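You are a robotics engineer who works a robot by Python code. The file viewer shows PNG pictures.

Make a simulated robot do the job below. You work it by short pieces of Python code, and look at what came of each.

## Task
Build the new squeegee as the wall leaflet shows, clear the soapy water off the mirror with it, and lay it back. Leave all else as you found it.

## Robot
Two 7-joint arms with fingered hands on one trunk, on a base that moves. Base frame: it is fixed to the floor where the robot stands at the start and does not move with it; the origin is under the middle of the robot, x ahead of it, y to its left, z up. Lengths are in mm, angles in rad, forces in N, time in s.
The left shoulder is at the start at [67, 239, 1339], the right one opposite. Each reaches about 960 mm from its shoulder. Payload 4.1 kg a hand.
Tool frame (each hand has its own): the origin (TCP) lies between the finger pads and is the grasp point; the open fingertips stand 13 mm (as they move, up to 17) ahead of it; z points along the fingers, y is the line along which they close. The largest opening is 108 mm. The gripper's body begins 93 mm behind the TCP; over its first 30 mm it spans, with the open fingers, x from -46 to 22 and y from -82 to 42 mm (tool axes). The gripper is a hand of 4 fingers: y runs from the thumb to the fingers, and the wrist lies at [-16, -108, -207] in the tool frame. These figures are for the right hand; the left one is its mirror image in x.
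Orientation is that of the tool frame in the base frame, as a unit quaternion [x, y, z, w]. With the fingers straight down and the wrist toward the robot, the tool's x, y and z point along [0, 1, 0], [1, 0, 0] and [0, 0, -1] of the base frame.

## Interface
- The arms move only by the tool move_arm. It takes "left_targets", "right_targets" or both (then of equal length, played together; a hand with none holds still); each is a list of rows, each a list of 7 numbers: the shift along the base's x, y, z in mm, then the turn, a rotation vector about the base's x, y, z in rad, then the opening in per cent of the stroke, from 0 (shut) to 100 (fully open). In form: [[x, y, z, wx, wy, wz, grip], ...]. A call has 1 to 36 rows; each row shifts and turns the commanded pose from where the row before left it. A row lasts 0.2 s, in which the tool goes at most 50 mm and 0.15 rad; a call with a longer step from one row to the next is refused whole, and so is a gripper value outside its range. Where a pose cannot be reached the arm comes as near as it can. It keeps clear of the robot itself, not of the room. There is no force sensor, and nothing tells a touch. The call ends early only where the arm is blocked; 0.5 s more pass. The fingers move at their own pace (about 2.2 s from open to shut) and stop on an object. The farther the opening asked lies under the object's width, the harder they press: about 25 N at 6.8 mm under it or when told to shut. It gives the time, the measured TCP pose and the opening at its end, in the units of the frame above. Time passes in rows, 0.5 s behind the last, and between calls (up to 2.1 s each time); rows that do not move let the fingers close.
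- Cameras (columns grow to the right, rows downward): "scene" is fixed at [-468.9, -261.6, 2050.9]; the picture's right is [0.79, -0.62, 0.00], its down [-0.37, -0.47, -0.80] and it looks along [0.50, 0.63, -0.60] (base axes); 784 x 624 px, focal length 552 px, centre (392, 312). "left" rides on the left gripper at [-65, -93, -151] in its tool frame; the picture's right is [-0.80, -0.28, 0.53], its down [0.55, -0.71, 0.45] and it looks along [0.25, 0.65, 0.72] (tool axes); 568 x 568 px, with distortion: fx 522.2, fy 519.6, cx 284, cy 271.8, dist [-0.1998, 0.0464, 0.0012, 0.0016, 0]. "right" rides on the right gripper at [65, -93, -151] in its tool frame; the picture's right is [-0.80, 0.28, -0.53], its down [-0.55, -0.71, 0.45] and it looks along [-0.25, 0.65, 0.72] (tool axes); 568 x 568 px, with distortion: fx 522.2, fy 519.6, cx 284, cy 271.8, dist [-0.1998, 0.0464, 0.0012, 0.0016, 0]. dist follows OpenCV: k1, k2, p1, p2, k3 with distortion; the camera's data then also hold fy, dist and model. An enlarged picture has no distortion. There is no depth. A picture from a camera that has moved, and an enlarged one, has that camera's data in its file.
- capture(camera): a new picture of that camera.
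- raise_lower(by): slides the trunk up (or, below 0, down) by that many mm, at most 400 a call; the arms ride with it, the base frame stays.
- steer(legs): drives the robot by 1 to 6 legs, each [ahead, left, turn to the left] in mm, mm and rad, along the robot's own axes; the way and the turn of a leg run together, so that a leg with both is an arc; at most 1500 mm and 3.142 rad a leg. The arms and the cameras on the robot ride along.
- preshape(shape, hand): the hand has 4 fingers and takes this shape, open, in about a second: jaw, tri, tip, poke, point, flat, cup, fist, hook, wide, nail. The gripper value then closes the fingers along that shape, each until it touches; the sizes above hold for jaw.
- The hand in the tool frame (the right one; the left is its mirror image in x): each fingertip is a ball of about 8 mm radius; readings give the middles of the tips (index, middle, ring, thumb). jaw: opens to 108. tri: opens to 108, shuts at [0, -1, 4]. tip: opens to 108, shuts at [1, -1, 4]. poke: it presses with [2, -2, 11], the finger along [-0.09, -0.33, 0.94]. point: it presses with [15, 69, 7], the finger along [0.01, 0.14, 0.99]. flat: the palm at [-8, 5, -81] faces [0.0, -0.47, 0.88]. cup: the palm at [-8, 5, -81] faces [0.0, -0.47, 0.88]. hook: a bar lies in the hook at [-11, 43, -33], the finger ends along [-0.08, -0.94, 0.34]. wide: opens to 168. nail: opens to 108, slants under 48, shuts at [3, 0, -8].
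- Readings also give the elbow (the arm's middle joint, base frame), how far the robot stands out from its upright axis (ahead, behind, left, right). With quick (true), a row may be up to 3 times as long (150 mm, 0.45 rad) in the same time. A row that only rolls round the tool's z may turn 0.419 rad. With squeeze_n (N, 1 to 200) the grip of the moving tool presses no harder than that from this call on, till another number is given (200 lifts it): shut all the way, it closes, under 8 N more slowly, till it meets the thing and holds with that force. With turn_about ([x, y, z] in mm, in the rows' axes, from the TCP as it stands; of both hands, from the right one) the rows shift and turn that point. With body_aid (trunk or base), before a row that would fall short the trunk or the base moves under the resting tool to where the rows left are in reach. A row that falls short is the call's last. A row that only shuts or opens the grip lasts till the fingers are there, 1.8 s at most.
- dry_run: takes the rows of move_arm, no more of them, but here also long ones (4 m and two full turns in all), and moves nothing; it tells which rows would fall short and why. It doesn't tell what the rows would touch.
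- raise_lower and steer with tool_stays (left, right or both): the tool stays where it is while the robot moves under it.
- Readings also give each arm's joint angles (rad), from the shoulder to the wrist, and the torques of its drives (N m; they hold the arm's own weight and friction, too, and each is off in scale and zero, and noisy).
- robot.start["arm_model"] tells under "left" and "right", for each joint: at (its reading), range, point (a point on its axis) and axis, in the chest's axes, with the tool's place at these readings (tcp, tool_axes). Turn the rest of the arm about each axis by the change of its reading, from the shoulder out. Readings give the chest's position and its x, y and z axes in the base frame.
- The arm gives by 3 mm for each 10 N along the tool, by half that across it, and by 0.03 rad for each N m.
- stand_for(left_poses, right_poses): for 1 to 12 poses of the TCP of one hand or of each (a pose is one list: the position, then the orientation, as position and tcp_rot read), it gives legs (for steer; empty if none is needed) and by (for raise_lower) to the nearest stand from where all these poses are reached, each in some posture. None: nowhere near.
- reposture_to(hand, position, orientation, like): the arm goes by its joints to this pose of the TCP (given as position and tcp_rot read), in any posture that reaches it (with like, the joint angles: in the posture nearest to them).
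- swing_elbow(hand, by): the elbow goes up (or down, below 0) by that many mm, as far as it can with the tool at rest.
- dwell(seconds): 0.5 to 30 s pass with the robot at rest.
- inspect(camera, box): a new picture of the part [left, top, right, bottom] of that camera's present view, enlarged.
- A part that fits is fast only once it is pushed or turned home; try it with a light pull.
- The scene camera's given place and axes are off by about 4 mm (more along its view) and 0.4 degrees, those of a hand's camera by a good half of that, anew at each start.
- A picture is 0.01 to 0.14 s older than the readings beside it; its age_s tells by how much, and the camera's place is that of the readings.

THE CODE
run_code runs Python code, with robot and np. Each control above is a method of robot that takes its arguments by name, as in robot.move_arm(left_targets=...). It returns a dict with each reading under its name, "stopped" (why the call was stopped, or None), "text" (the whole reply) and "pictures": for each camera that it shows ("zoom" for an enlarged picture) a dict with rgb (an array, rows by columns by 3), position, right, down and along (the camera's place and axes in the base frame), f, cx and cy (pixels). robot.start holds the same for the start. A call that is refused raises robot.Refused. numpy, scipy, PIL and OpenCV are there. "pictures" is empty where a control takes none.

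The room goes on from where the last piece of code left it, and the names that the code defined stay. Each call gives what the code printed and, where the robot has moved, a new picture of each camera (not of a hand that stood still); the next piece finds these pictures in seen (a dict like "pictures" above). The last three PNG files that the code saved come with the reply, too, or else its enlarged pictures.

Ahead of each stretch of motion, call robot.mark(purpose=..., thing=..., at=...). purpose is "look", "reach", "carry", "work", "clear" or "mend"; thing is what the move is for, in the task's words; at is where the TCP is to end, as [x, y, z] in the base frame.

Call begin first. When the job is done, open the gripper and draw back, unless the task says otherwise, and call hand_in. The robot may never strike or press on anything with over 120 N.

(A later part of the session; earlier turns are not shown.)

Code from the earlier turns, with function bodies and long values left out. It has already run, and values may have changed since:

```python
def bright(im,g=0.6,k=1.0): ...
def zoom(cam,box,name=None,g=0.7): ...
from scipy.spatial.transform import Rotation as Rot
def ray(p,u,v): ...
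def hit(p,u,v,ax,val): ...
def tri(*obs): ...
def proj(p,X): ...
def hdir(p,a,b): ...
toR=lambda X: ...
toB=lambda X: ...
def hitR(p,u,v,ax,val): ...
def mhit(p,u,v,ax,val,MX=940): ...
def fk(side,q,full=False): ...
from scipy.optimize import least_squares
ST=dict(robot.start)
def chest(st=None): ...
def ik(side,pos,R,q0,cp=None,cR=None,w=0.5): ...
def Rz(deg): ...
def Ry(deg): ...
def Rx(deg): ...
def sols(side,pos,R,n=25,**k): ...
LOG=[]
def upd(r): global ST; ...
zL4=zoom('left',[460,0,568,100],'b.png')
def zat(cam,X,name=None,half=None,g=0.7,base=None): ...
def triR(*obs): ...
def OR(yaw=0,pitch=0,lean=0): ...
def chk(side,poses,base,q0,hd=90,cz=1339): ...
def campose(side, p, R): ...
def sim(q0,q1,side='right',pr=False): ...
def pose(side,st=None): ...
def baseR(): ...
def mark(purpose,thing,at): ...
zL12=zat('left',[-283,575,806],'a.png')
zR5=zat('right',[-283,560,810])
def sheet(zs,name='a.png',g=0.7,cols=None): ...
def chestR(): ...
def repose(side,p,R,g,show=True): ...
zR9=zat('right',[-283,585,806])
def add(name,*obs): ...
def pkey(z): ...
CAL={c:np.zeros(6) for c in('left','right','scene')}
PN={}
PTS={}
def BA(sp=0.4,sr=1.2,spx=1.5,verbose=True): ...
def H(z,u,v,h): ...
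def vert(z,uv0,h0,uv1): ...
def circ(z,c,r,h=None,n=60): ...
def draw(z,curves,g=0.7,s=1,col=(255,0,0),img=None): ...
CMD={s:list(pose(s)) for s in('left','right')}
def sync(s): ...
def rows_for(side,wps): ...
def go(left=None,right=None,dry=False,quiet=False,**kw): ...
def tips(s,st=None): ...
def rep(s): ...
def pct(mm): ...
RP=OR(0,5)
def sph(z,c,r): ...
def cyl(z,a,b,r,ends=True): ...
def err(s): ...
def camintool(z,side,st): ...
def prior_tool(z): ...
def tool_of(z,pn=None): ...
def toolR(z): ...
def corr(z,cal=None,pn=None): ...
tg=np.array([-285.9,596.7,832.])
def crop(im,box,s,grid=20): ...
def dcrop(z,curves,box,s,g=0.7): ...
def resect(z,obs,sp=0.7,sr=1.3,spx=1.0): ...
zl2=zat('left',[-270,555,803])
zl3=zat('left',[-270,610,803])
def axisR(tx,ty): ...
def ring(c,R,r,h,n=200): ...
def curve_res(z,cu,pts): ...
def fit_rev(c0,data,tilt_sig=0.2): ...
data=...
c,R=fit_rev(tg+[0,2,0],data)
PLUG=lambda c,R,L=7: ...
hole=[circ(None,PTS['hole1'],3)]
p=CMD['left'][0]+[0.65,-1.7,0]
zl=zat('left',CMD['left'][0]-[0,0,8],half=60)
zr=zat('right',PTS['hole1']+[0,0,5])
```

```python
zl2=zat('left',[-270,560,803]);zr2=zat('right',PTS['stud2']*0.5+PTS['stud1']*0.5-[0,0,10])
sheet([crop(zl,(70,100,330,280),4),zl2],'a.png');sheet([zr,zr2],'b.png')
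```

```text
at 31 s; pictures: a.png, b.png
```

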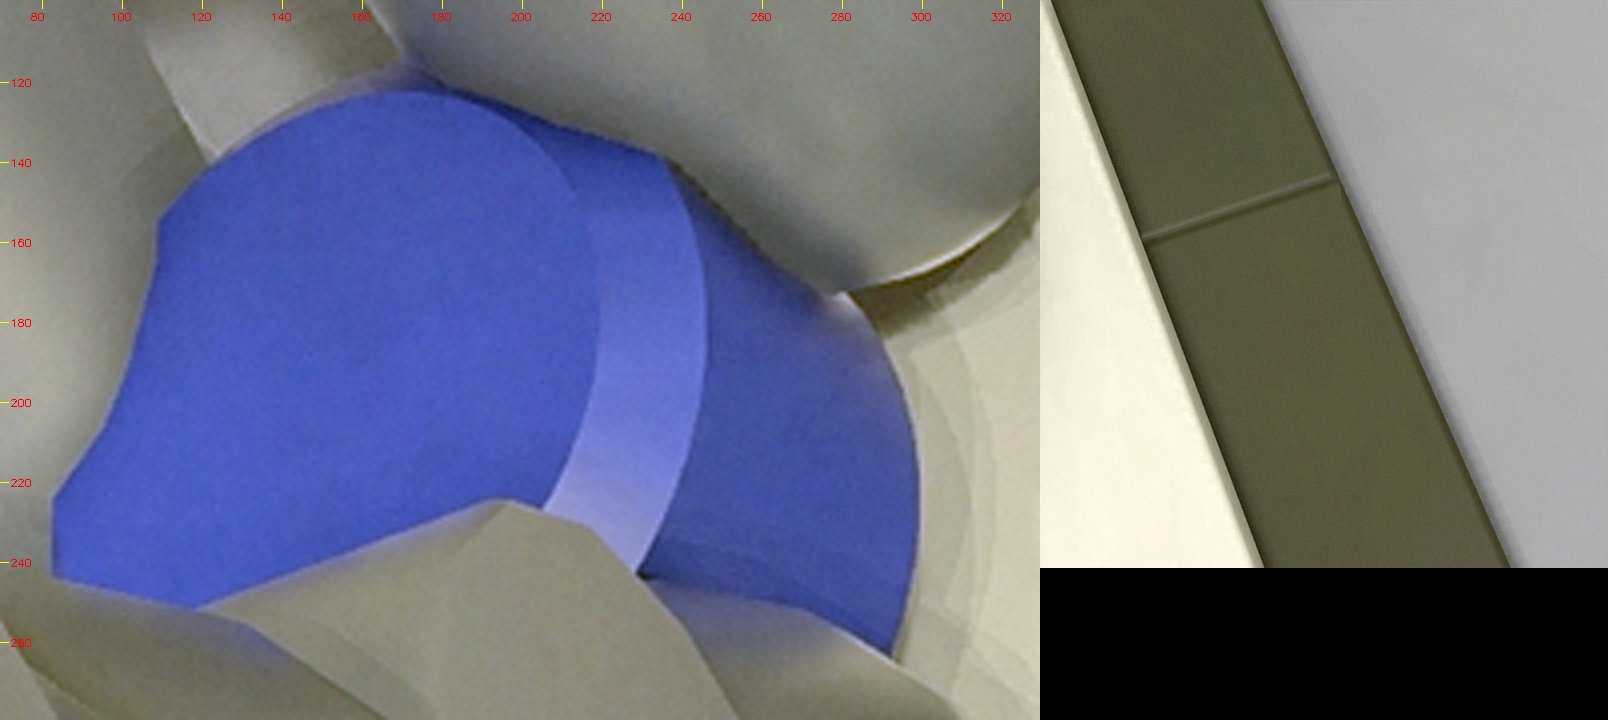

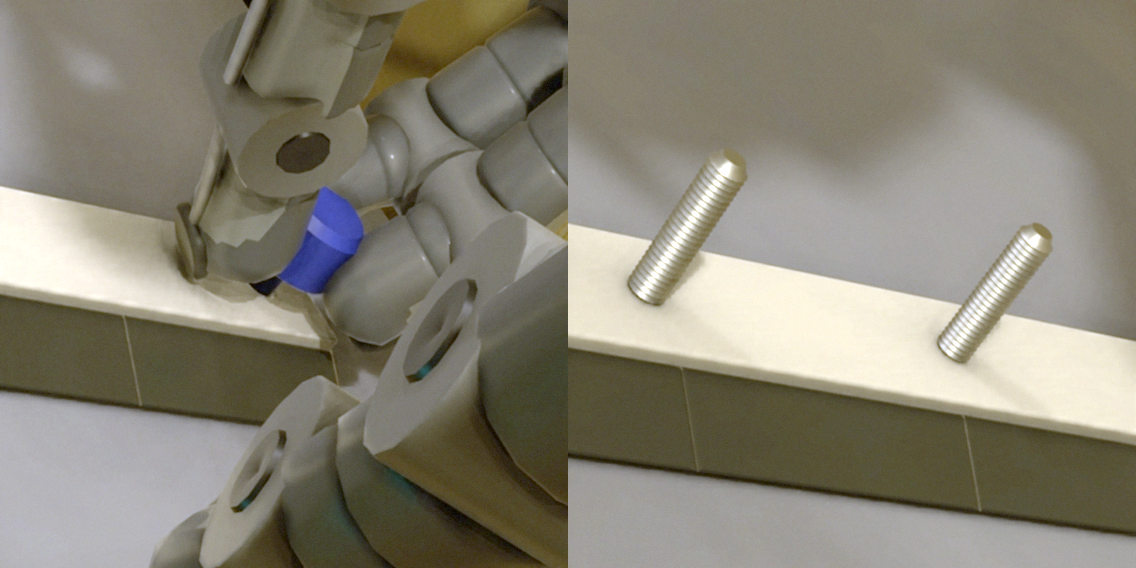

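```python
resect(zl,[(zl,PTS['lipF'],469,76),(zl2,PTS['seamFo'],297,179)])
resect(zr,[(zr,PTS['rFF'],335,343),(zr,PTS['seamFo'],141,406),(zr2,PTS['stud1'],473,230),(zr2,PTS['stud2'],165,157)])
data=[(zl,6.5,0,[(130,135),(150,125),(172,122),(195,129),(212,147),(219,175),(217,202),(207,225),(83,235)]),(zl,8,-1.5,[(237,142),(244,160),(246,185),(241,215),(230,241)]),(zl,8,-10,[(284,177),(294,195),(299,220),(298,243),(293,262)]),
 (zr,6.5,0,[(313,214),(330,229),(350,239),(345,202),(357,217)]),(zr,8,-1.5,[(308,228),(327,243),(347,253)]),(zr,8,-10,[(278,275),(293,285),(308,291),(321,293)])]
c,R=fit_rev(tg+[0,2,-10],data)
print('pin tip',c+R@[0,0,-17],'hole',PTS['hole1'],'in tool',toolR(zl)[1].T@(c-toolR(zl)[0]))
sheet([dcrop(zl,PLUG(c,R)+hole,(70,100,380,380),3),dcrop(zr,PLUG(c,R)+hole,(170,160,390,360),4)])
```

```text
resect [ 0.04  0.27 -1.08 -0.3   0.03  0.28] res px [ 0.2  0.9 -0.1 -0.6] tool [-286.41  596.08  821.22]
resect [ 0.08  0.37 -0.1   1.15  0.1   0.35] res px [ 0.9 -1.1 -0.2  0.  -1.   0.7  0.5  0.2] tool [-104.96  400.32  870.05]
centre [-286.21  598.83  824.02] axis [0.03 0.02 1.  ] rms 1.3
pin tip [-286.63  598.54  807.03] hole [-286.47  598.59  807.74] in tool [-0.2   2.98 -2.55]
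at 31 s; pictures: a.png
```

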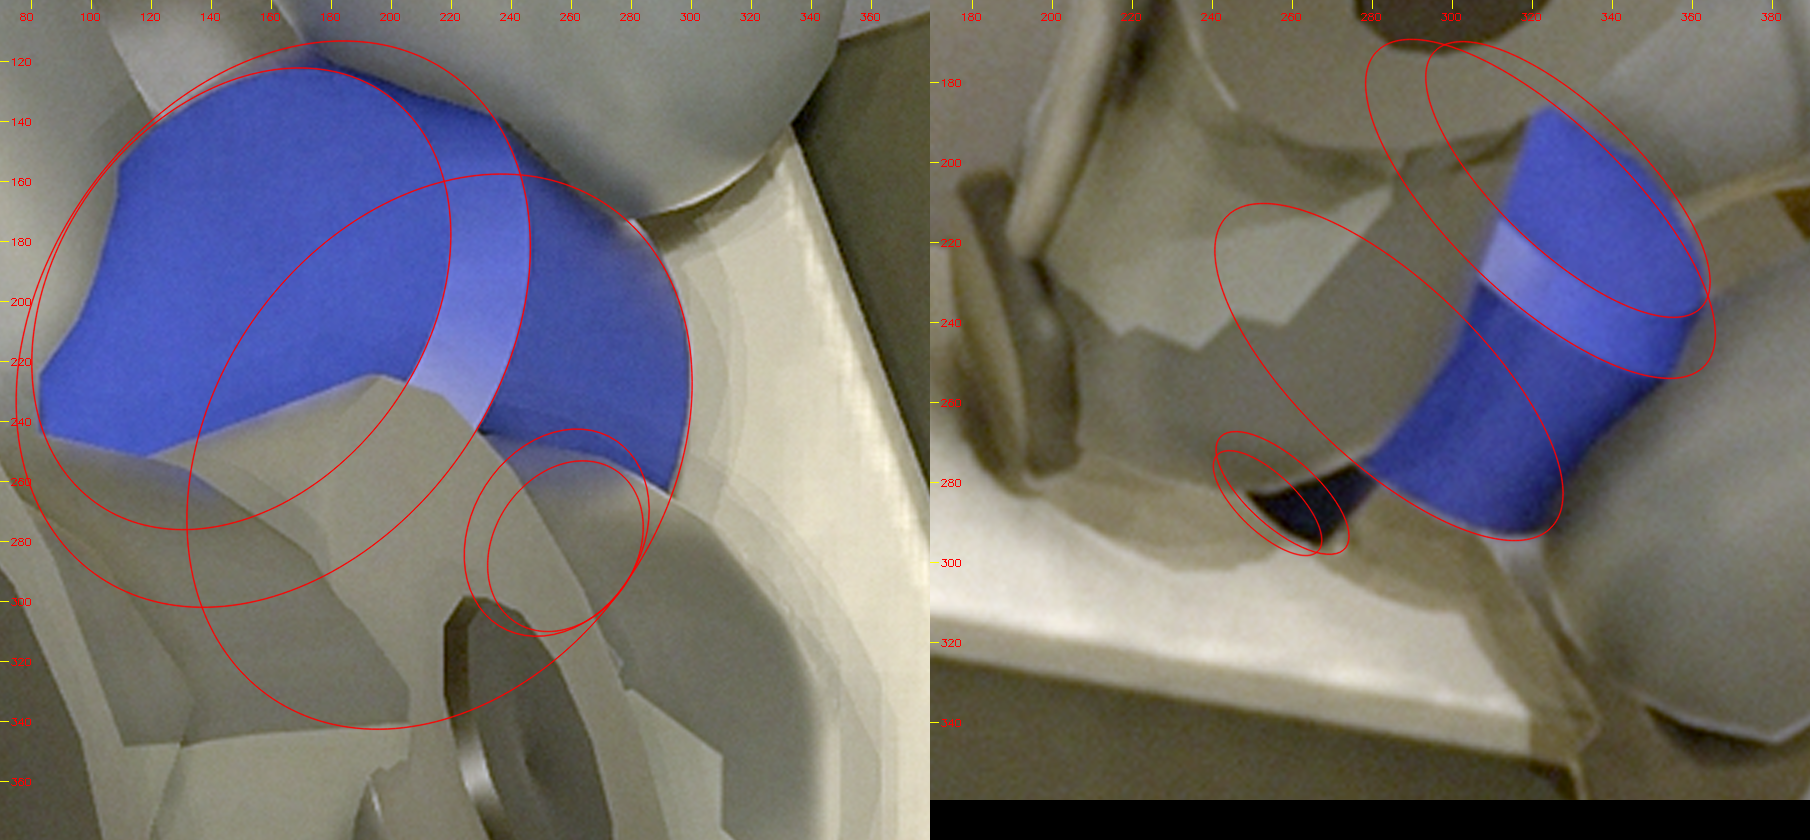

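```python
print('nail low pt on rail plane',H(zr,195,281,807.7),H(zr,204,277,807.7),'thumb',tips('left')[3])
print('tri nail',triR((corr(zr),204,277),(corr(zl),338,420)),triR((corr(zr),197,279),(corr(zl),315,462)))
def jac(side,q):
    T,A,pts,ax=fk(side,q,True);cp,cR=chestR()
    return np.vstack([cR@np.cross(ax,T-pts).T*1e-3,cR@ax.T])
def force(side,st0,st1):
    J=jac(side,st1[side+'_joint angles']);dt=np.array(st1[side+'_joint torques'])-st0[side+'_joint torques']
    W=1/np.array([.8,.6,.5,.5,.12,.12,.05]);return -np.linalg.lstsq(J[:3].T*W[:,None],dt*W,rcond=None)[0]
print('force on hand',force('left',LOG[-2],LOG[-1]))
sheet([crop(zr,(150,180,330,330),5),crop(zl,(260,340,400,500),5)])
```

```text
nail low pt on rail plane [-284.26  583.64  807.7 ] [-285.51  586.38  807.7 ] thumb [-284.69  584.72  817.48]
tri nail (array([-282.47,  581.83,  810.23]), array([0.19, 0.19])) (array([-284.74,  581.44,  808.82]), array([1.71, 1.71]))
force on hand [ 1.18 -0.08  6.22]
at 31 s; pictures: a.png
```

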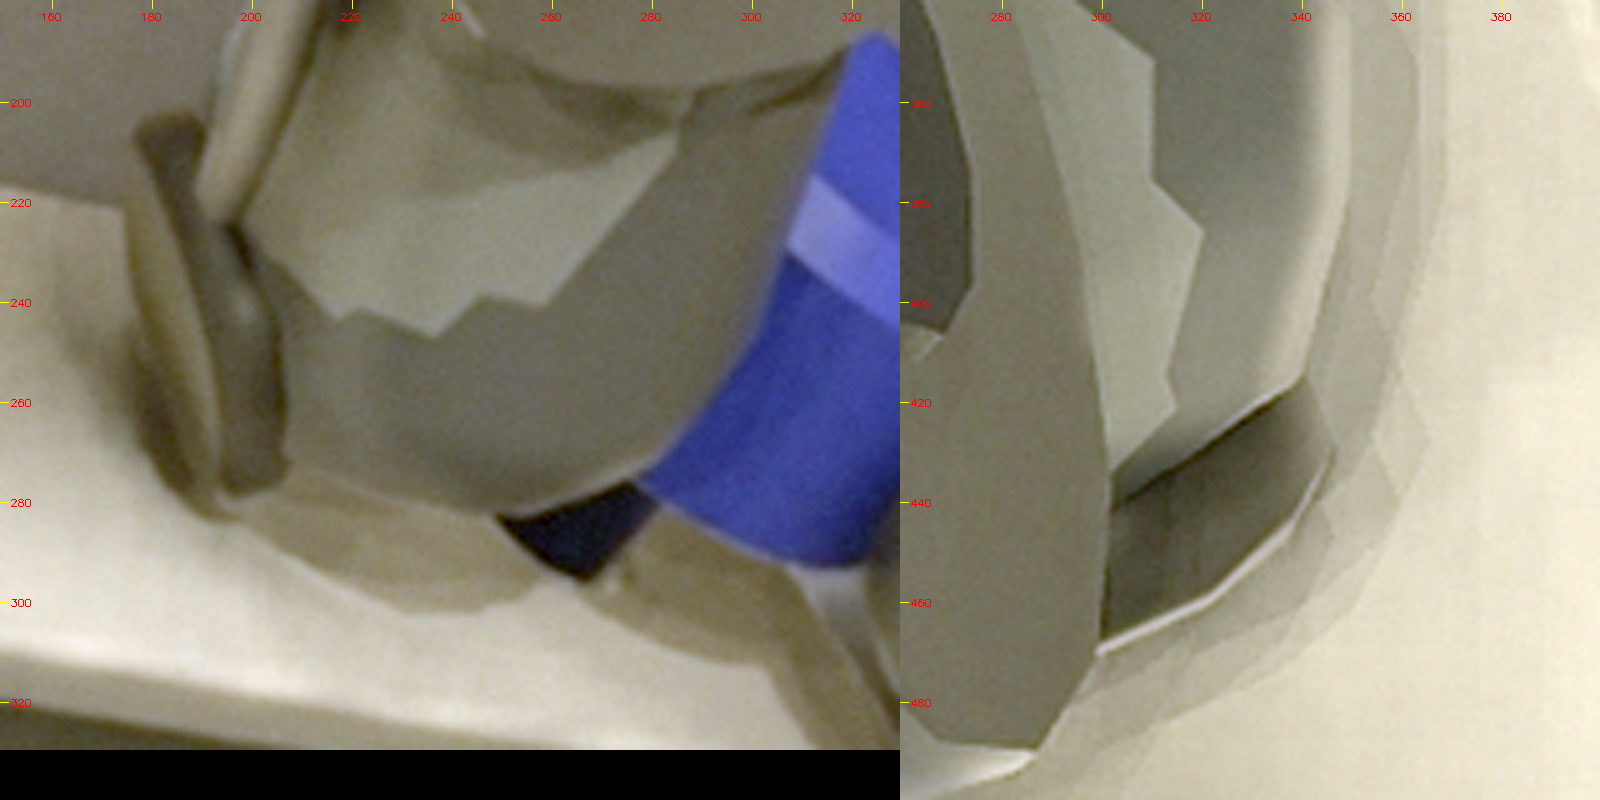

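```python
mark('work','first blue plug',CMD['left'][0]+[0,0,2])
r=go(left=[(CMD['left'][0]+[0,0,2],RP,pct(16),2)]);print(ST['left_fingertips'])
zl=zat('left',CMD['left'][0]-[0,0,8],half=60);zr=zat('right',PTS['hole1']+[0,0,5]);sheet([zl,crop(zr,(160,160,400,380),3)])
```

```text
left t 31.4 tcp [-285.39  596.33  821.8 ] err [-0.14  1.33  0.8 ] rot err mrad [-5.28 -3.99 -2.2 ] gap 11.6 
   q [ 0.6   0.12 -0.88  1.21 -0.1  -1.09  1.11] tau [14.86  0.63  5.39  6.91 -1.82  0.44  0.02] elbow [-530.  212. 1033.]
["left joints allow a turn about the tool's z of: [1.92, -1.047]"]
[[-11.5, 12.0, 5.5], [10.2, 12.3, 4.0], [26.7, -4.8, -71.1], [-0.1, -14.8, 2.3]]
at 31 s; pictures: scene, left, a.png
```

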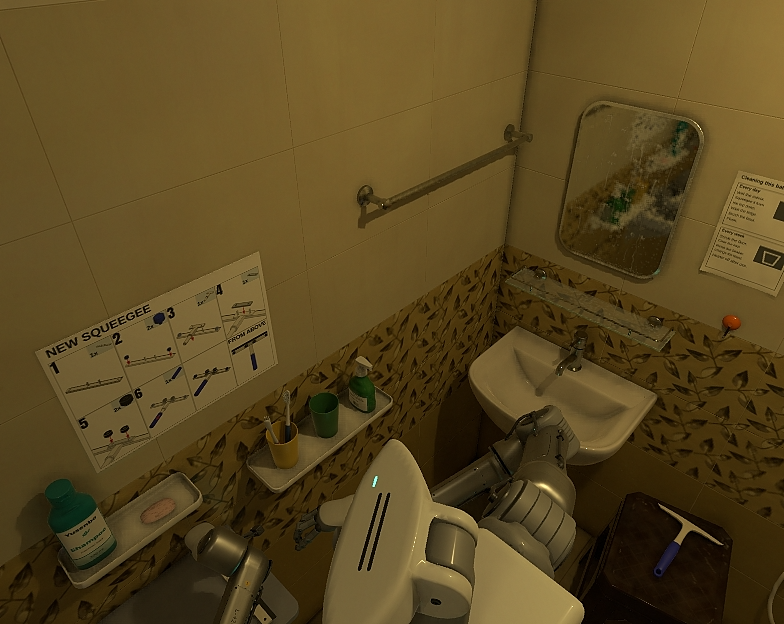

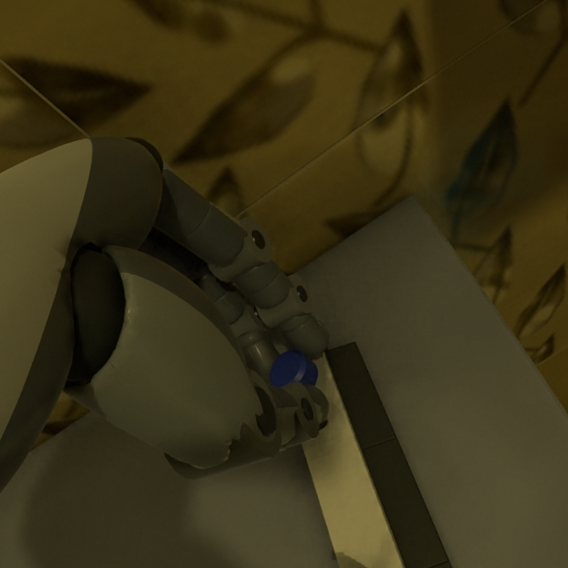

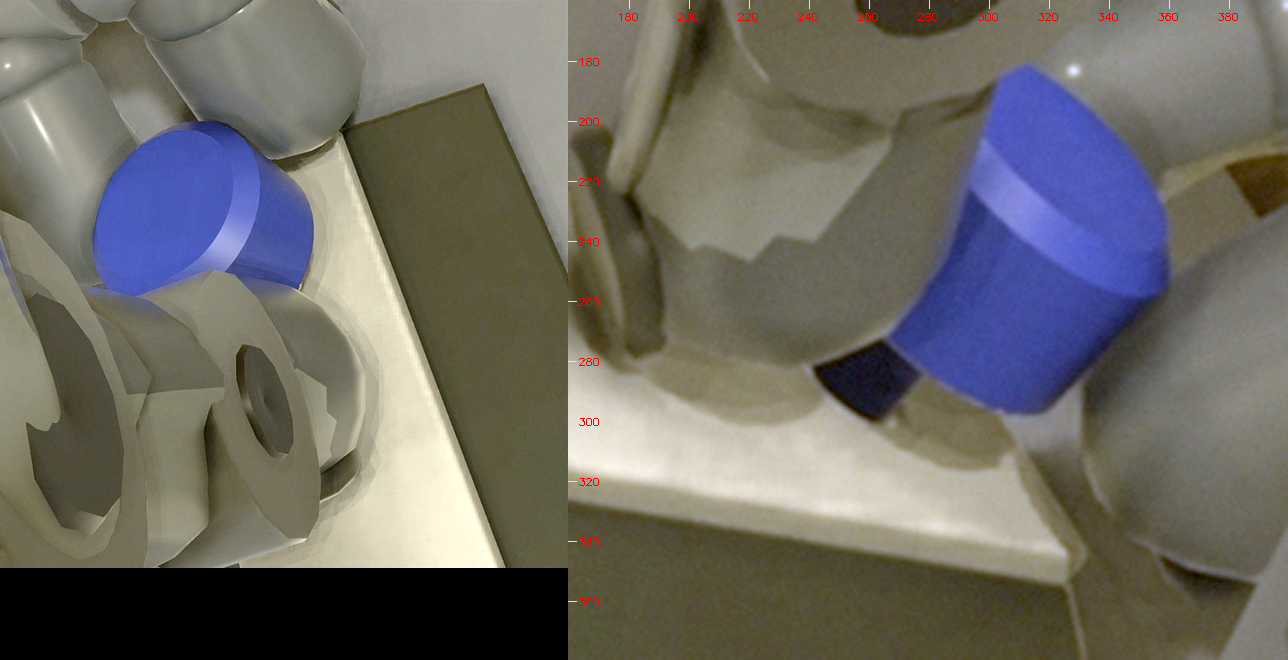

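```python
r=upd(robot.dwell(seconds=0.5));print(ST['left_fingertips'],ST['left_finger_gap'])
zl=zat('left',CMD['left'][0]-[0,0,8],half=60);zr=zat('right',PTS['hole1']+[0,0,5]);sheet([zl,crop(zr,(160,160,400,380),3)])
```

```text
[[-11.1, 15.4, 3.3], [9.2, 14.1, 4.1], [26.7, -4.8, -71.1], [0.5, -16.8, 2.3]] 17.7
at 32 s; pictures: scene, left, a.png
```

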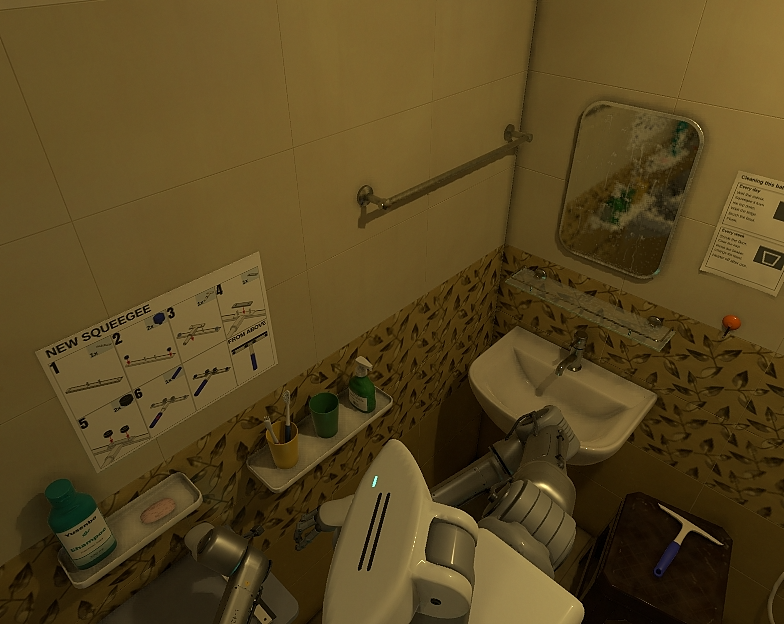

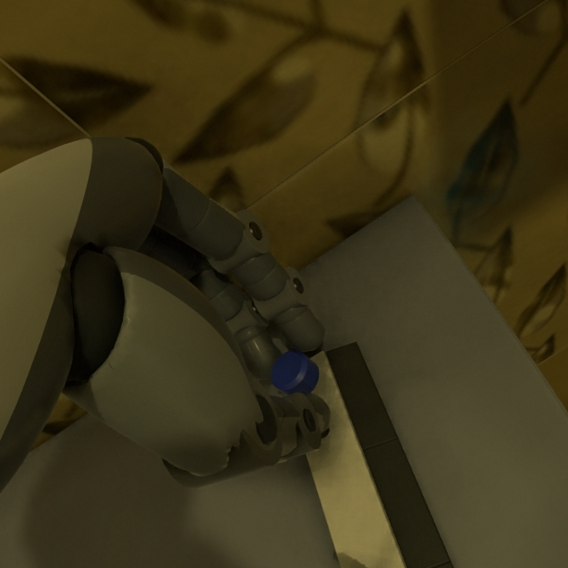

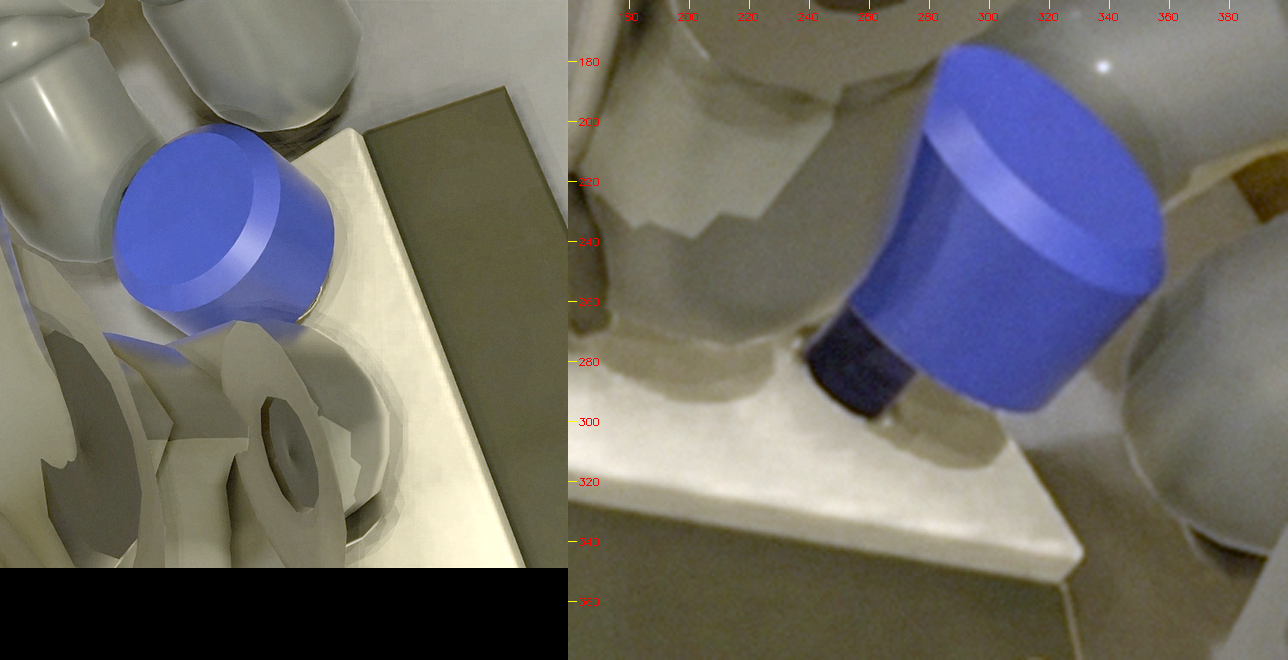

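```python
p=np.array([-285.3,597.6,840.]);mark('work','first blue plug',p-[0,0,12])
c0=CMD['left'][0]
r=go(left=[(c0+[0,0,16],RP,None,2),(p,RP,0,3)],squeeze_n=200);st0=dict(ST);print(ST['left_fingertips'])
r=go(left=[(p-[0,0,18],RP,0,6)]);print(ST['left_fingertips'],force('left',st0,ST))
zl=zat('left',CMD['left'][0]-[0,0,8],half=60);zr=zat('right',PTS['hole1']+[0,0,5]);sheet([zl,crop(zr,(160,160,400,380),3)])
```

```text
left t 33.5 tcp [-285.72  598.2   838.6 ] err [-0.42  0.6  -1.4 ] rot err mrad [-5.13 -2.   -2.12] gap 0.0 
   q [ 0.61  0.12 -0.87  1.25 -0.09 -1.13  1.09] tau [17.24  0.17  6.09  8.02 -2.2   0.76  0.14] elbow [-531.  216. 1036.]
["left joints allow a turn about the tool's z of: [1.92, -1.047]"]
[[-9.4, 4.3, 4.1], [9.1, 3.6, 3.9], [26.5, -6.4, -59.9], [-1.0, -5.8, 3.0]]
left t 35.3 tcp [-285.32  598.14  826.7 ] err [-0.02  0.54  4.7 ] rot err mrad [ 0.71 -4.35 -4.22] gap 0.0 
   q [ 0.61  0.11 -0.87  1.21 -0.1  -1.09  1.1 ] tau [12.77  0.64  3.87  4.98 -0.47 -0.08  0.11] elbow [-525.  215. 1034.]
["left joints allow a turn about the tool's z of: [1.92, -1.047]"]
[[-14.9, 5.8, 4.9], [11.1, -9.0, -3.0], [26.6, -4.9, -70.7], [-4.1, 7.9, -1.4]] [-0.35  2.21  9.05]
at 35 s; pictures: scene, left, a.png
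```

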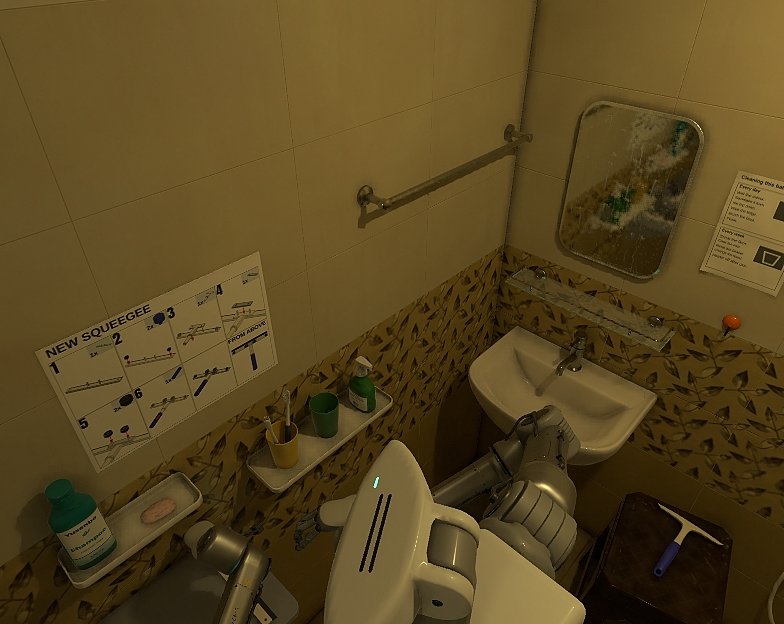

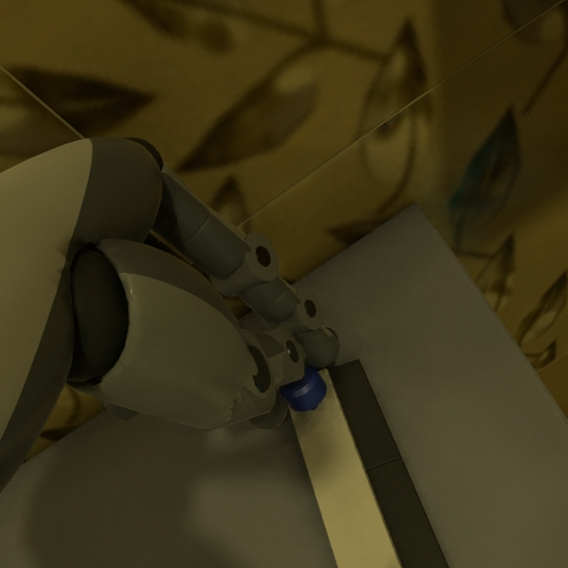

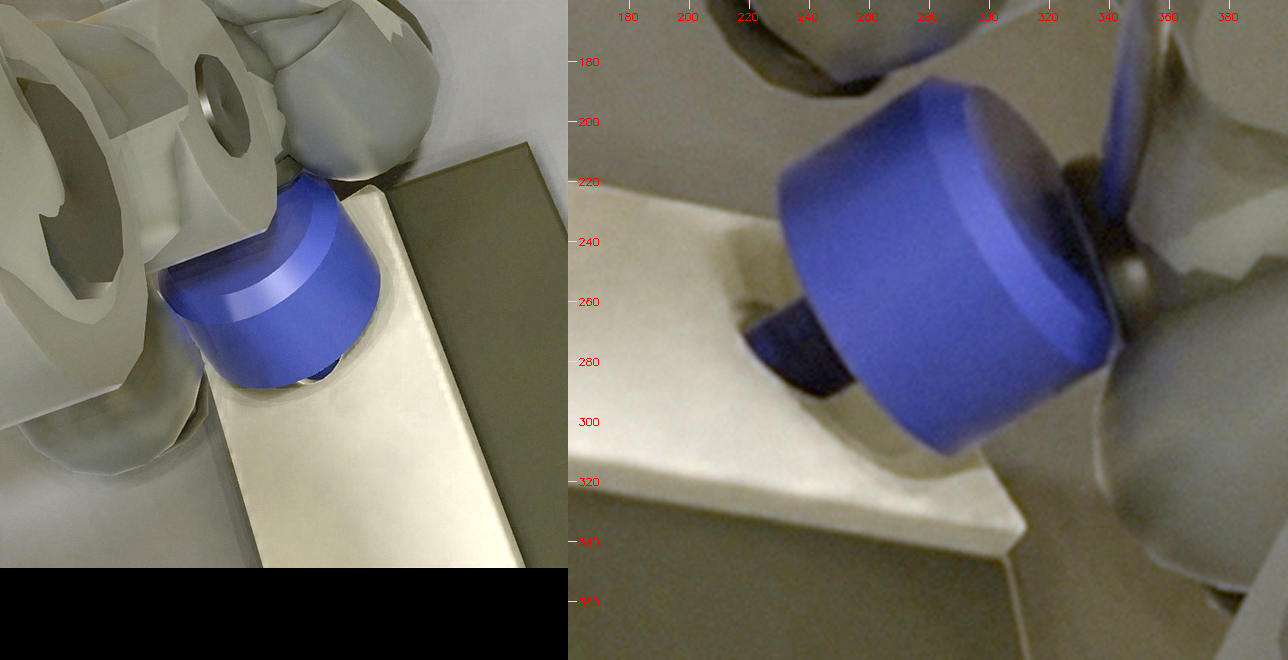

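```python
zl=zat('left',CMD['left'][0]-[0,0,8],half=60);zr=zat('right',PTS['hole1']+[0,0,5]);zr2=zat('right',PTS['stud2']*0.5+PTS['stud1']*0.5-[0,0,10]);zr3=zat('right',PTS['hole2']);zr4=zat('right',[-556,560,805]);zl2=zat('left',[-270,560,803])
sheet([draw(zr,[[PTS[k]] for k in('rFF','seamFo','hole1')]),draw(zr2,[[PTS[k]] for k in('stud1','stud2')])],'a.png')
sheet([draw(zr3,[[PTS[k]] for k in('hole2',)]),draw(zr4,[[PTS[k]] for k in('neckA','neckB','plateA','plateB')])],'b.png')
sheet([crop(zl,(130,120,430,420),3),zl2],'c.png')
```

```text
at 35 s; pictures: a.png, b.png, c.png
```

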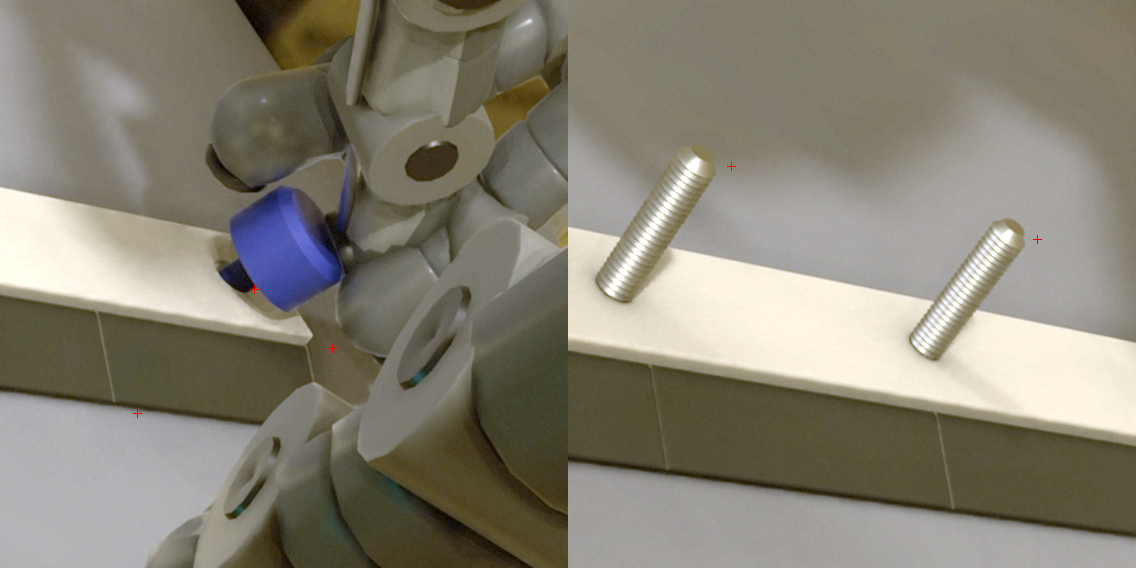

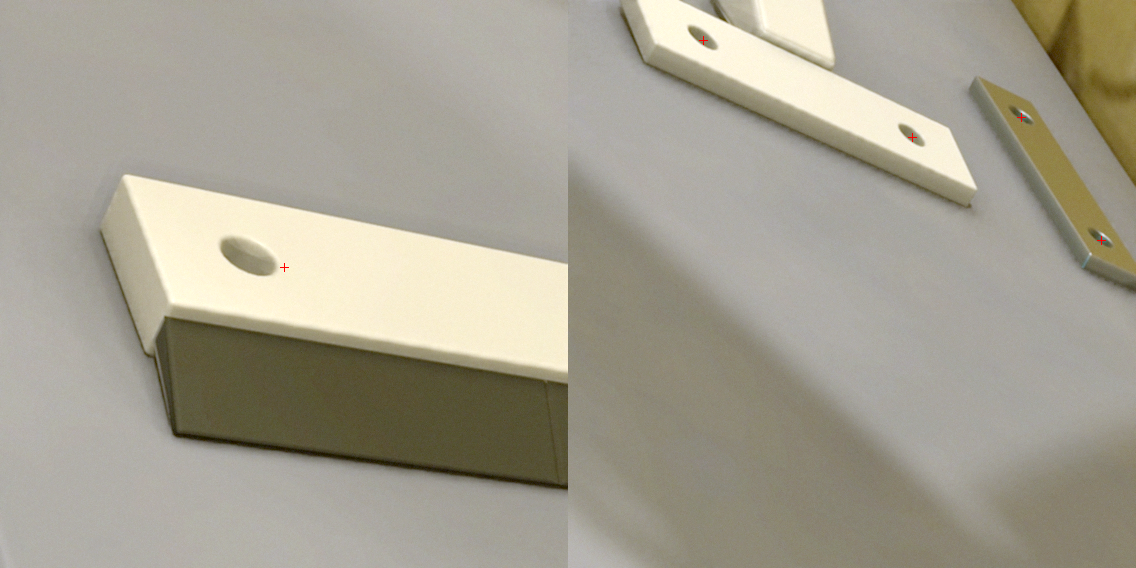

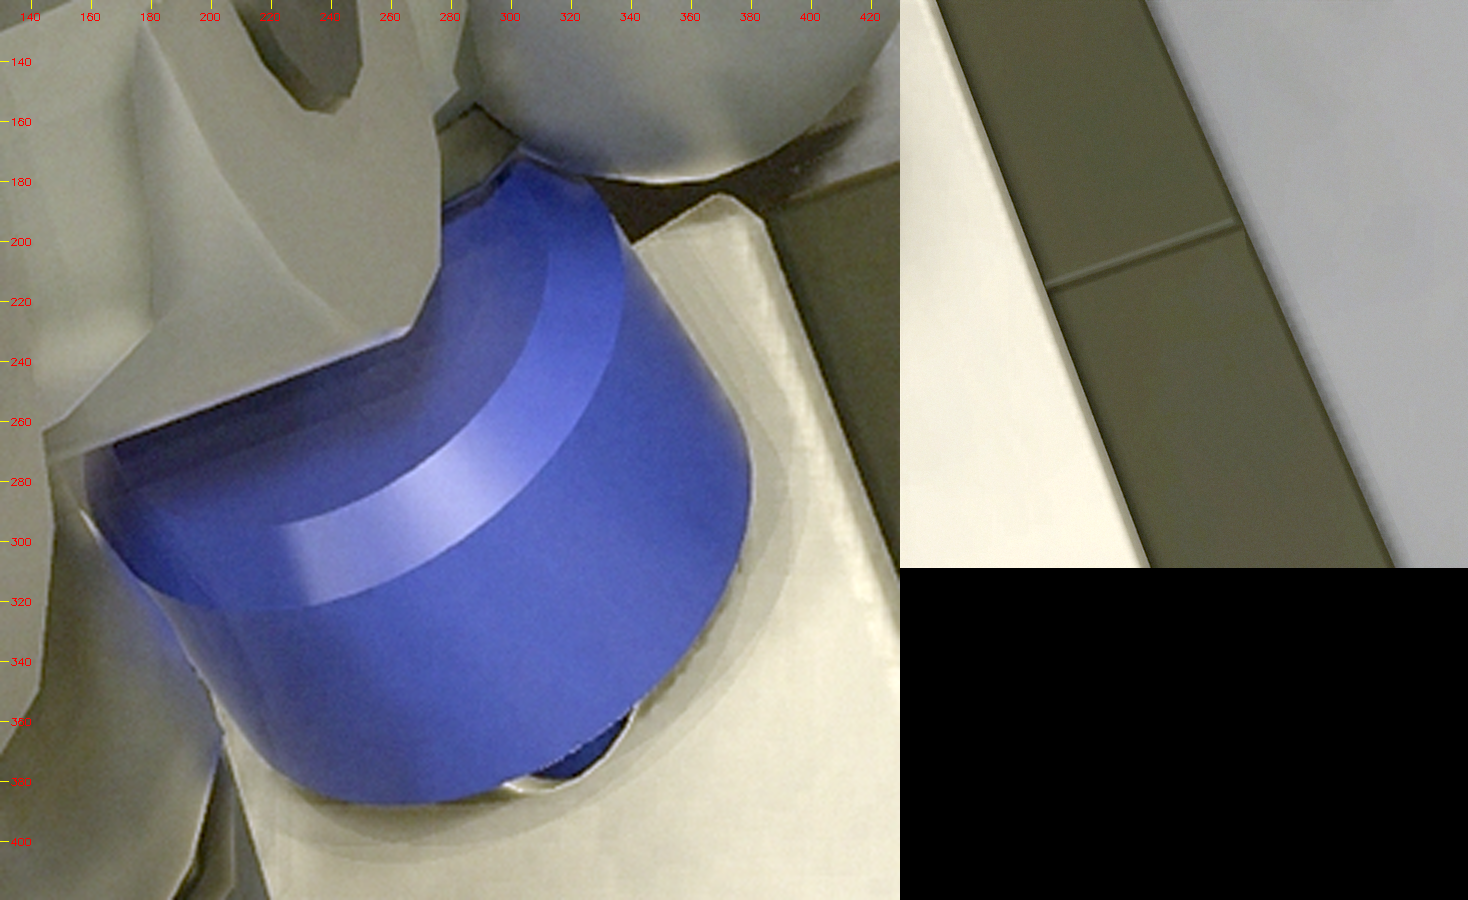

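```python
RK=['hole1','hole2','stud1','stud2','rFB','rFF','lipF','seamFo']
rc=(PTS['hole1']+PTS['hole2'])/2;RL={k:PTS[k]-rc for k in RK}
RL['lipN']=RL['lipF']*[1,-1,1];RL['rNF']=RL['rFF']*[1,-1,1];RL['rNB']=RL['rFB']*[1,-1,1]
print(rc,RL)
RAIL=np.array([rc[0],rc[1],0.]);RZ=rc[2]
def rp(k,rail=None):
    rail=RAIL if rail is None else rail
    v=RL[k] if isinstance(k,str) else np.array(k,float)
    return np.array([rail[0],rail[1],RZ])+Rz(rail[2])@v
def fit_rail(robs,sobs=(),sig=(20,20,10),sp=0.7,sr=1.3):
    """robs: (zoom,rail key,u,v); sobs: (zoom,fixed point,u,v). Fits the rail's place and each view's pose."""
    global RAIL
    keys=sorted({pkey(o[0]) for o in list(robs)+list(sobs) if o[0]['cam']!='scene'})
    def f(x):
        pn={k:x[3+6*i:9+6*i] for i,k in enumerate(keys)}
        res=[proj(corr(z,pn=pn.get(pkey(z))),toB(rp(k,x[:3])))-[u,v] for z,k,u,v in robs]+[proj(corr(z,pn=pn.get(pkey(z))),toB(X))-[u,v] for z,X,u,v in sobs]
        return np.r_[np.concatenate(res),(x[:3]-RAIL)/sig,x[3:]/np.tile([sp]*3+[sr]*3,len(keys))]
    s=least_squares(f,np.r_[RAIL,np.zeros(6*len(keys))],loss='soft_l1');RAIL=s.x[:3].copy()
    for i,k in enumerate(keys): PN[k]=s.x[3+6*i:9+6*i];print(k[0],PN[k])
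    print('RAIL',RAIL,'res',s.fun[:2*(len(robs)+len(sobs))].round(1))
fit_rail([(zr,'rFF',311,335),(zr,'seamFo',115,402),(zr2,'stud1',443,226),(zr2,'stud2',133,153),(zr3,'hole2',248,256),(zl,'lipF',527,142),(zl2,'seamFo',340,221)],
 [(zr4,PTS['neckB'],135,37),(zr4,PTS['neckA'],343,134),(zr4,PTS['plateA'],532,237),(zr4,PTS['plateB'],453,114)])
data=[(zl,6.5,0,[(312,205),(308,227),(296,250),(275,270),(250,286),(225,294)]),(zl,8,-1.5,[(336,198),(337,222),(328,250),(305,281),(275,305),(240,319),(210,322),(182,316)]),(zl,8,-10,[(380,280),(374,310),(357,340),(325,367),(295,382),(265,387),(238,385)]),
 (zr,6.5,0,[(292,195),(297,215),(308,237),(323,257),(338,267),(310,199),(322,216)]),(zr,8,-1.5,[(278,197),(285,220),(300,245),(316,268),(330,280)]),(zr,8,-10,[(230,225),(236,250),(250,275),(268,299),(283,310)])]
c,R=fit_rev(rp('hole1')+[0,5,15],data,tilt_sig=1)
print('pin tip',c+R@[0,0,-17],'hole',rp('hole1'),'tool',toolR(zl)[0],'tips',tips('left'))
hole=[circ(None,rp('hole1'),3)]
sheet([dcrop(zl,PLUG(c,R)+hole,(130,120,430,420),3),dcrop(zr,PLUG(c,R)+hole,(170,160,390,360),4)])
```

```text
[-286.67  499.6   807.65] {'hole1': array([ 0.2 , 98.99,  0.09]), 'hole2': array([ -0.2 , -98.99,  -0.09]), 'stud1': array([-0.06, 23.84, 21.12]), 'stud2': array([ -0.18, -24.03,  21.11]), 'rFB': array([ -9.49, 109.68,  -0.05]), 'rFF': array([ 10.03, 109.66,  -0.1 ]), 'lipF': array([ 22.11, 109.9 ,  -6.96]), 'seamFo': array([21.95, 66.18, -6.94]), 'lipN': array([  22.11, -109.9 ,   -6.96]), 'rNF': array([  10.03, -109.66,   -0.1 ]), 'rNB': array([  -9.49, -109.68,   -0.05])}
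left [-0.36 -0.12 -1.51 -0.15  0.05  0.2 ]
right [ 0.4   0.01 -0.25 -0.33 -0.24 -0.48]
RAIL [-287.08  495.58    0.28] res [ 0.2  1.2 -0.7 -0.6  0.7 -0.1 -0.2 -0.2  0.   0.2  0.   0.7 -0.  -0.4 -0.5 -0.1  0.6 -0.2  0.1 -0.  -0.1  0.3]
centre [-284.48  598.65  821.59] axis [0.18 0.23 0.96] rms 1.16
pin tip [-287.51  594.8   805.32] hole [-287.35  594.57  807.74] tool [-285.53  598.08  823.91] tips [[-270.38  604.29  822.39]
 [-296.47  588.96  828.85]
 [-312.27  587.16  896.58]
 [-281.2   605.87  828.81]]
at 35 s; pictures: a.png
```

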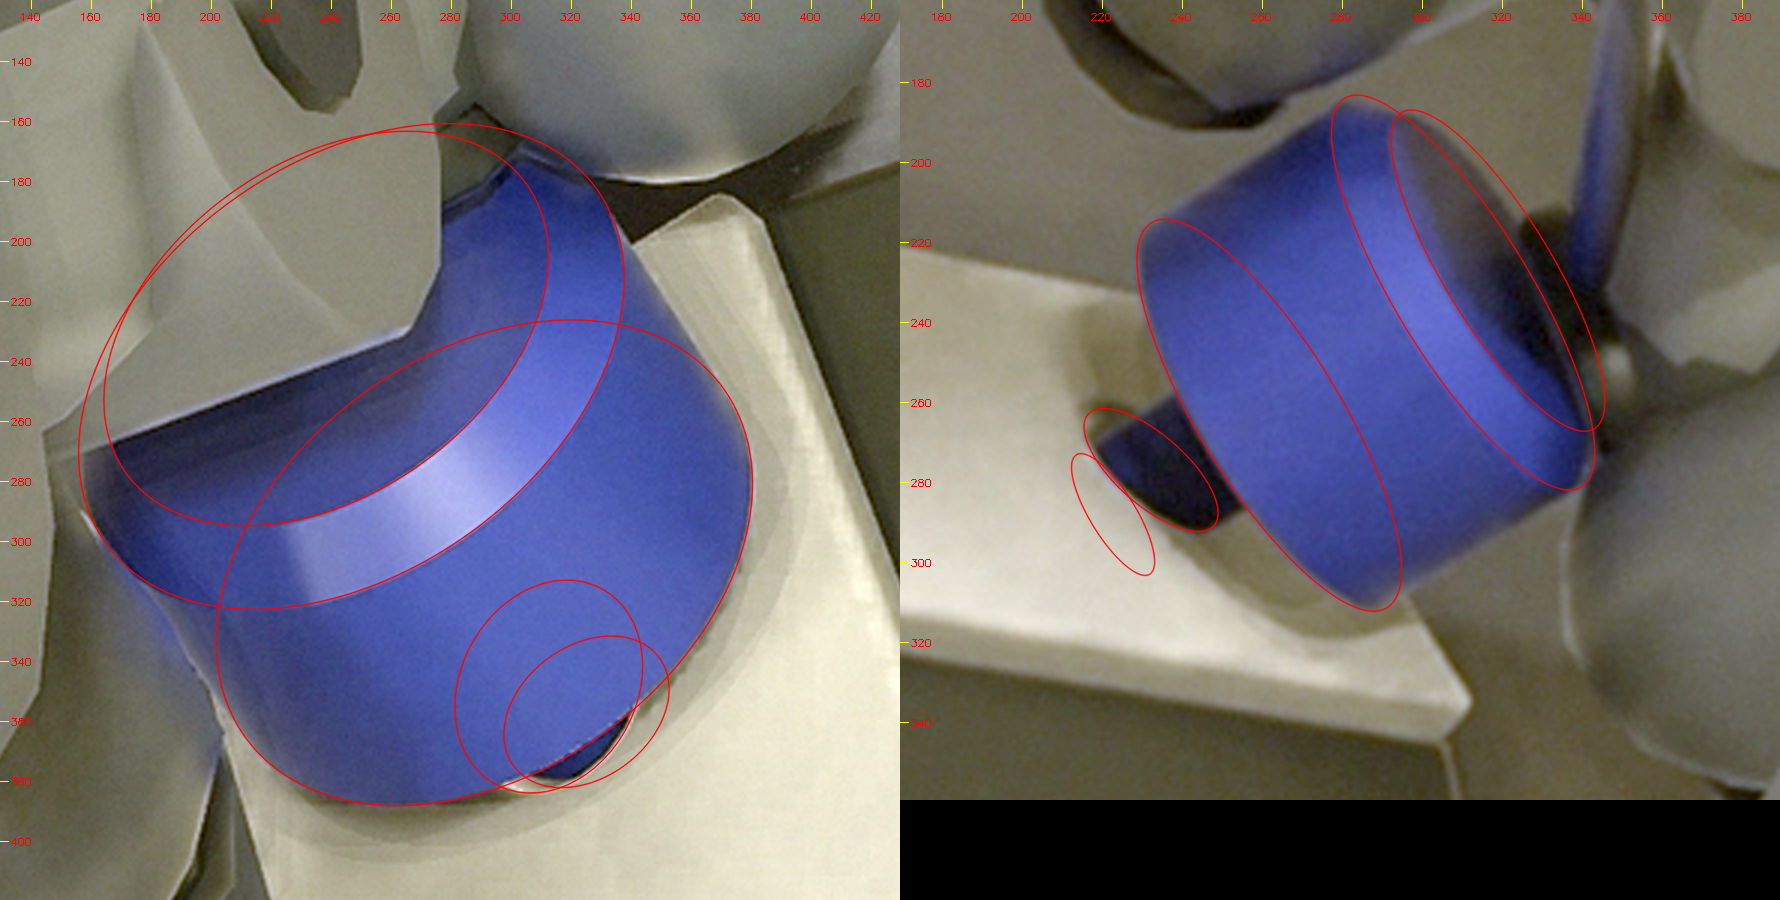

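```python
c0=CMD['left'][0].copy();mark('mend','first blue plug',c0+[0,0,22])
r=go(left=[(c0+[0,0,22],RP,0,3),(None,None,pct(24),1)]);print(ST['left_fingertips'])
zl=zat('left',rp('hole1')+[0,0,10],half=60);zr=zat('right',rp('hole1')+[0,0,5]);sheet([zl,crop(zr,(160,160,400,380),3)])
```

```text
left t 37.2 tcp [-286.58  597.83  843.5 ] err [-1.28  0.23 -0.5 ] rot err mrad [-2.98 -0.07 -4.03] gap 22.4 
   q [ 0.62  0.13 -0.87  1.27 -0.08 -1.15  1.09] tau [17.13 -0.08  5.44  8.12 -2.2   0.74  0.11] elbow [-532.  218. 1040.]
["left joints allow a turn about the tool's z of: [1.92, -1.047]"]
[[-9.5, 19.8, 4.3], [10.8, 20.2, 4.4], [27.0, -8.0, -60.0], [0.5, -19.8, 4.3]]
at 37 s; pictures: scene, left, a.png
```

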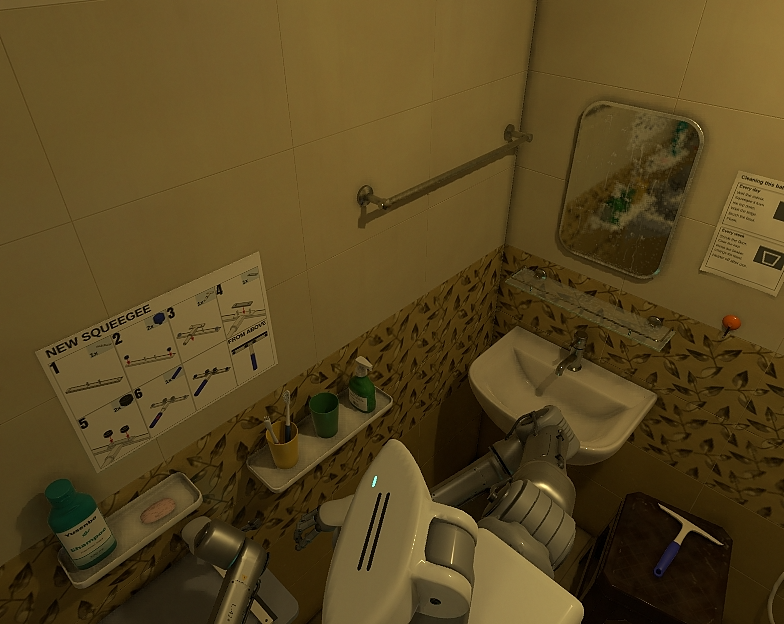

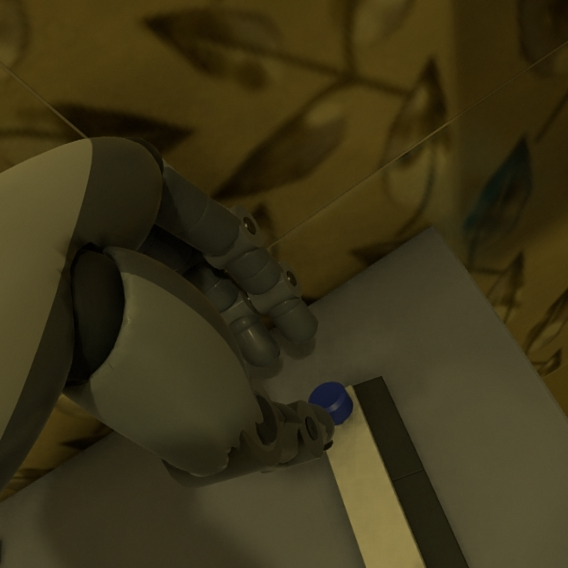

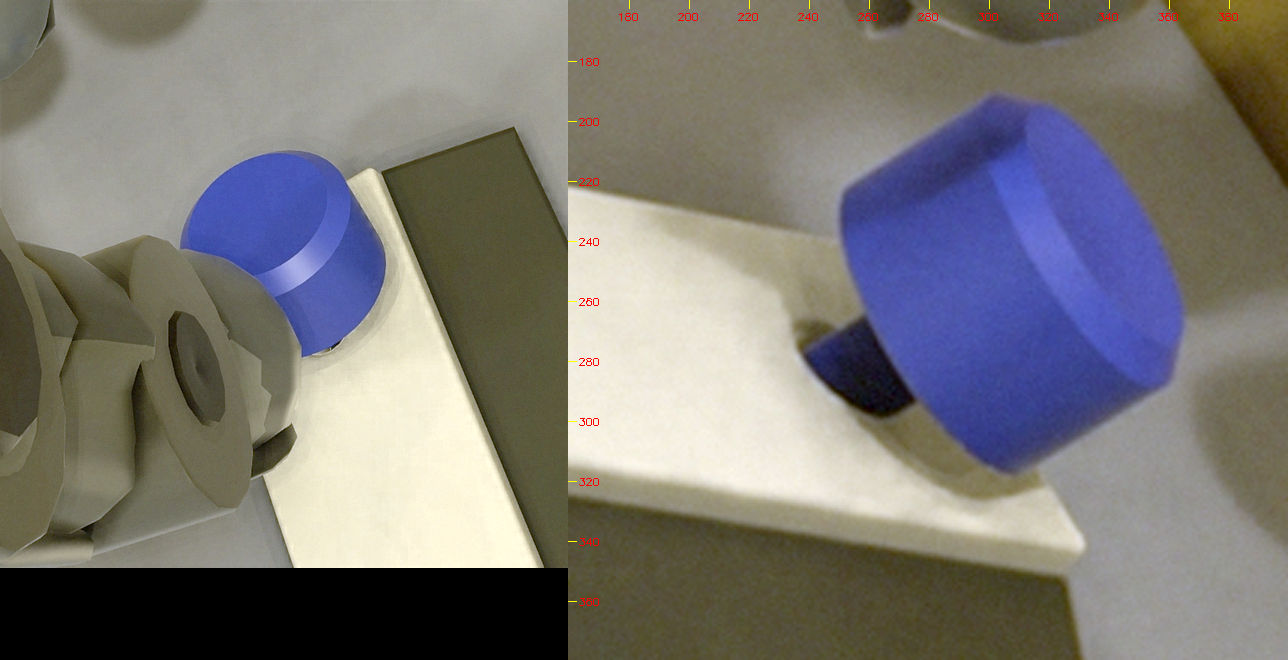

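```python
def scan(cam,pts,name='a.png'):
    zs=[zat(cam,p) for p in pts];return zs
zl=zat('left',rp('hole1')+[0,0,10],half=60);zr=zat('right',rp('hole1')+[0,0,5]);zr2=zat('right',rp([0,0,11]));zr3=zat('right',rp('hole2'));zr4=zat('right',[-556,560,805]);zl2=zat('left',rp('seamFo'))
def marks(z,pts): return draw(z,[[rp(k) if isinstance(k,str) else k] for k in pts])
sheet([marks(zr,['rFF','seamFo']),marks(zr2,['stud1','stud2']),marks(zr3,['hole2'])],'a.png')
sheet([marks(zr4,[PTS[k] for k in('neckA','neckB','plateA','plateB')]),marks(zl,['lipF','rFF']),marks(zl2,['seamFo'])],'b.png')
```

```text
at 37 s; pictures: a.png, b.png
```

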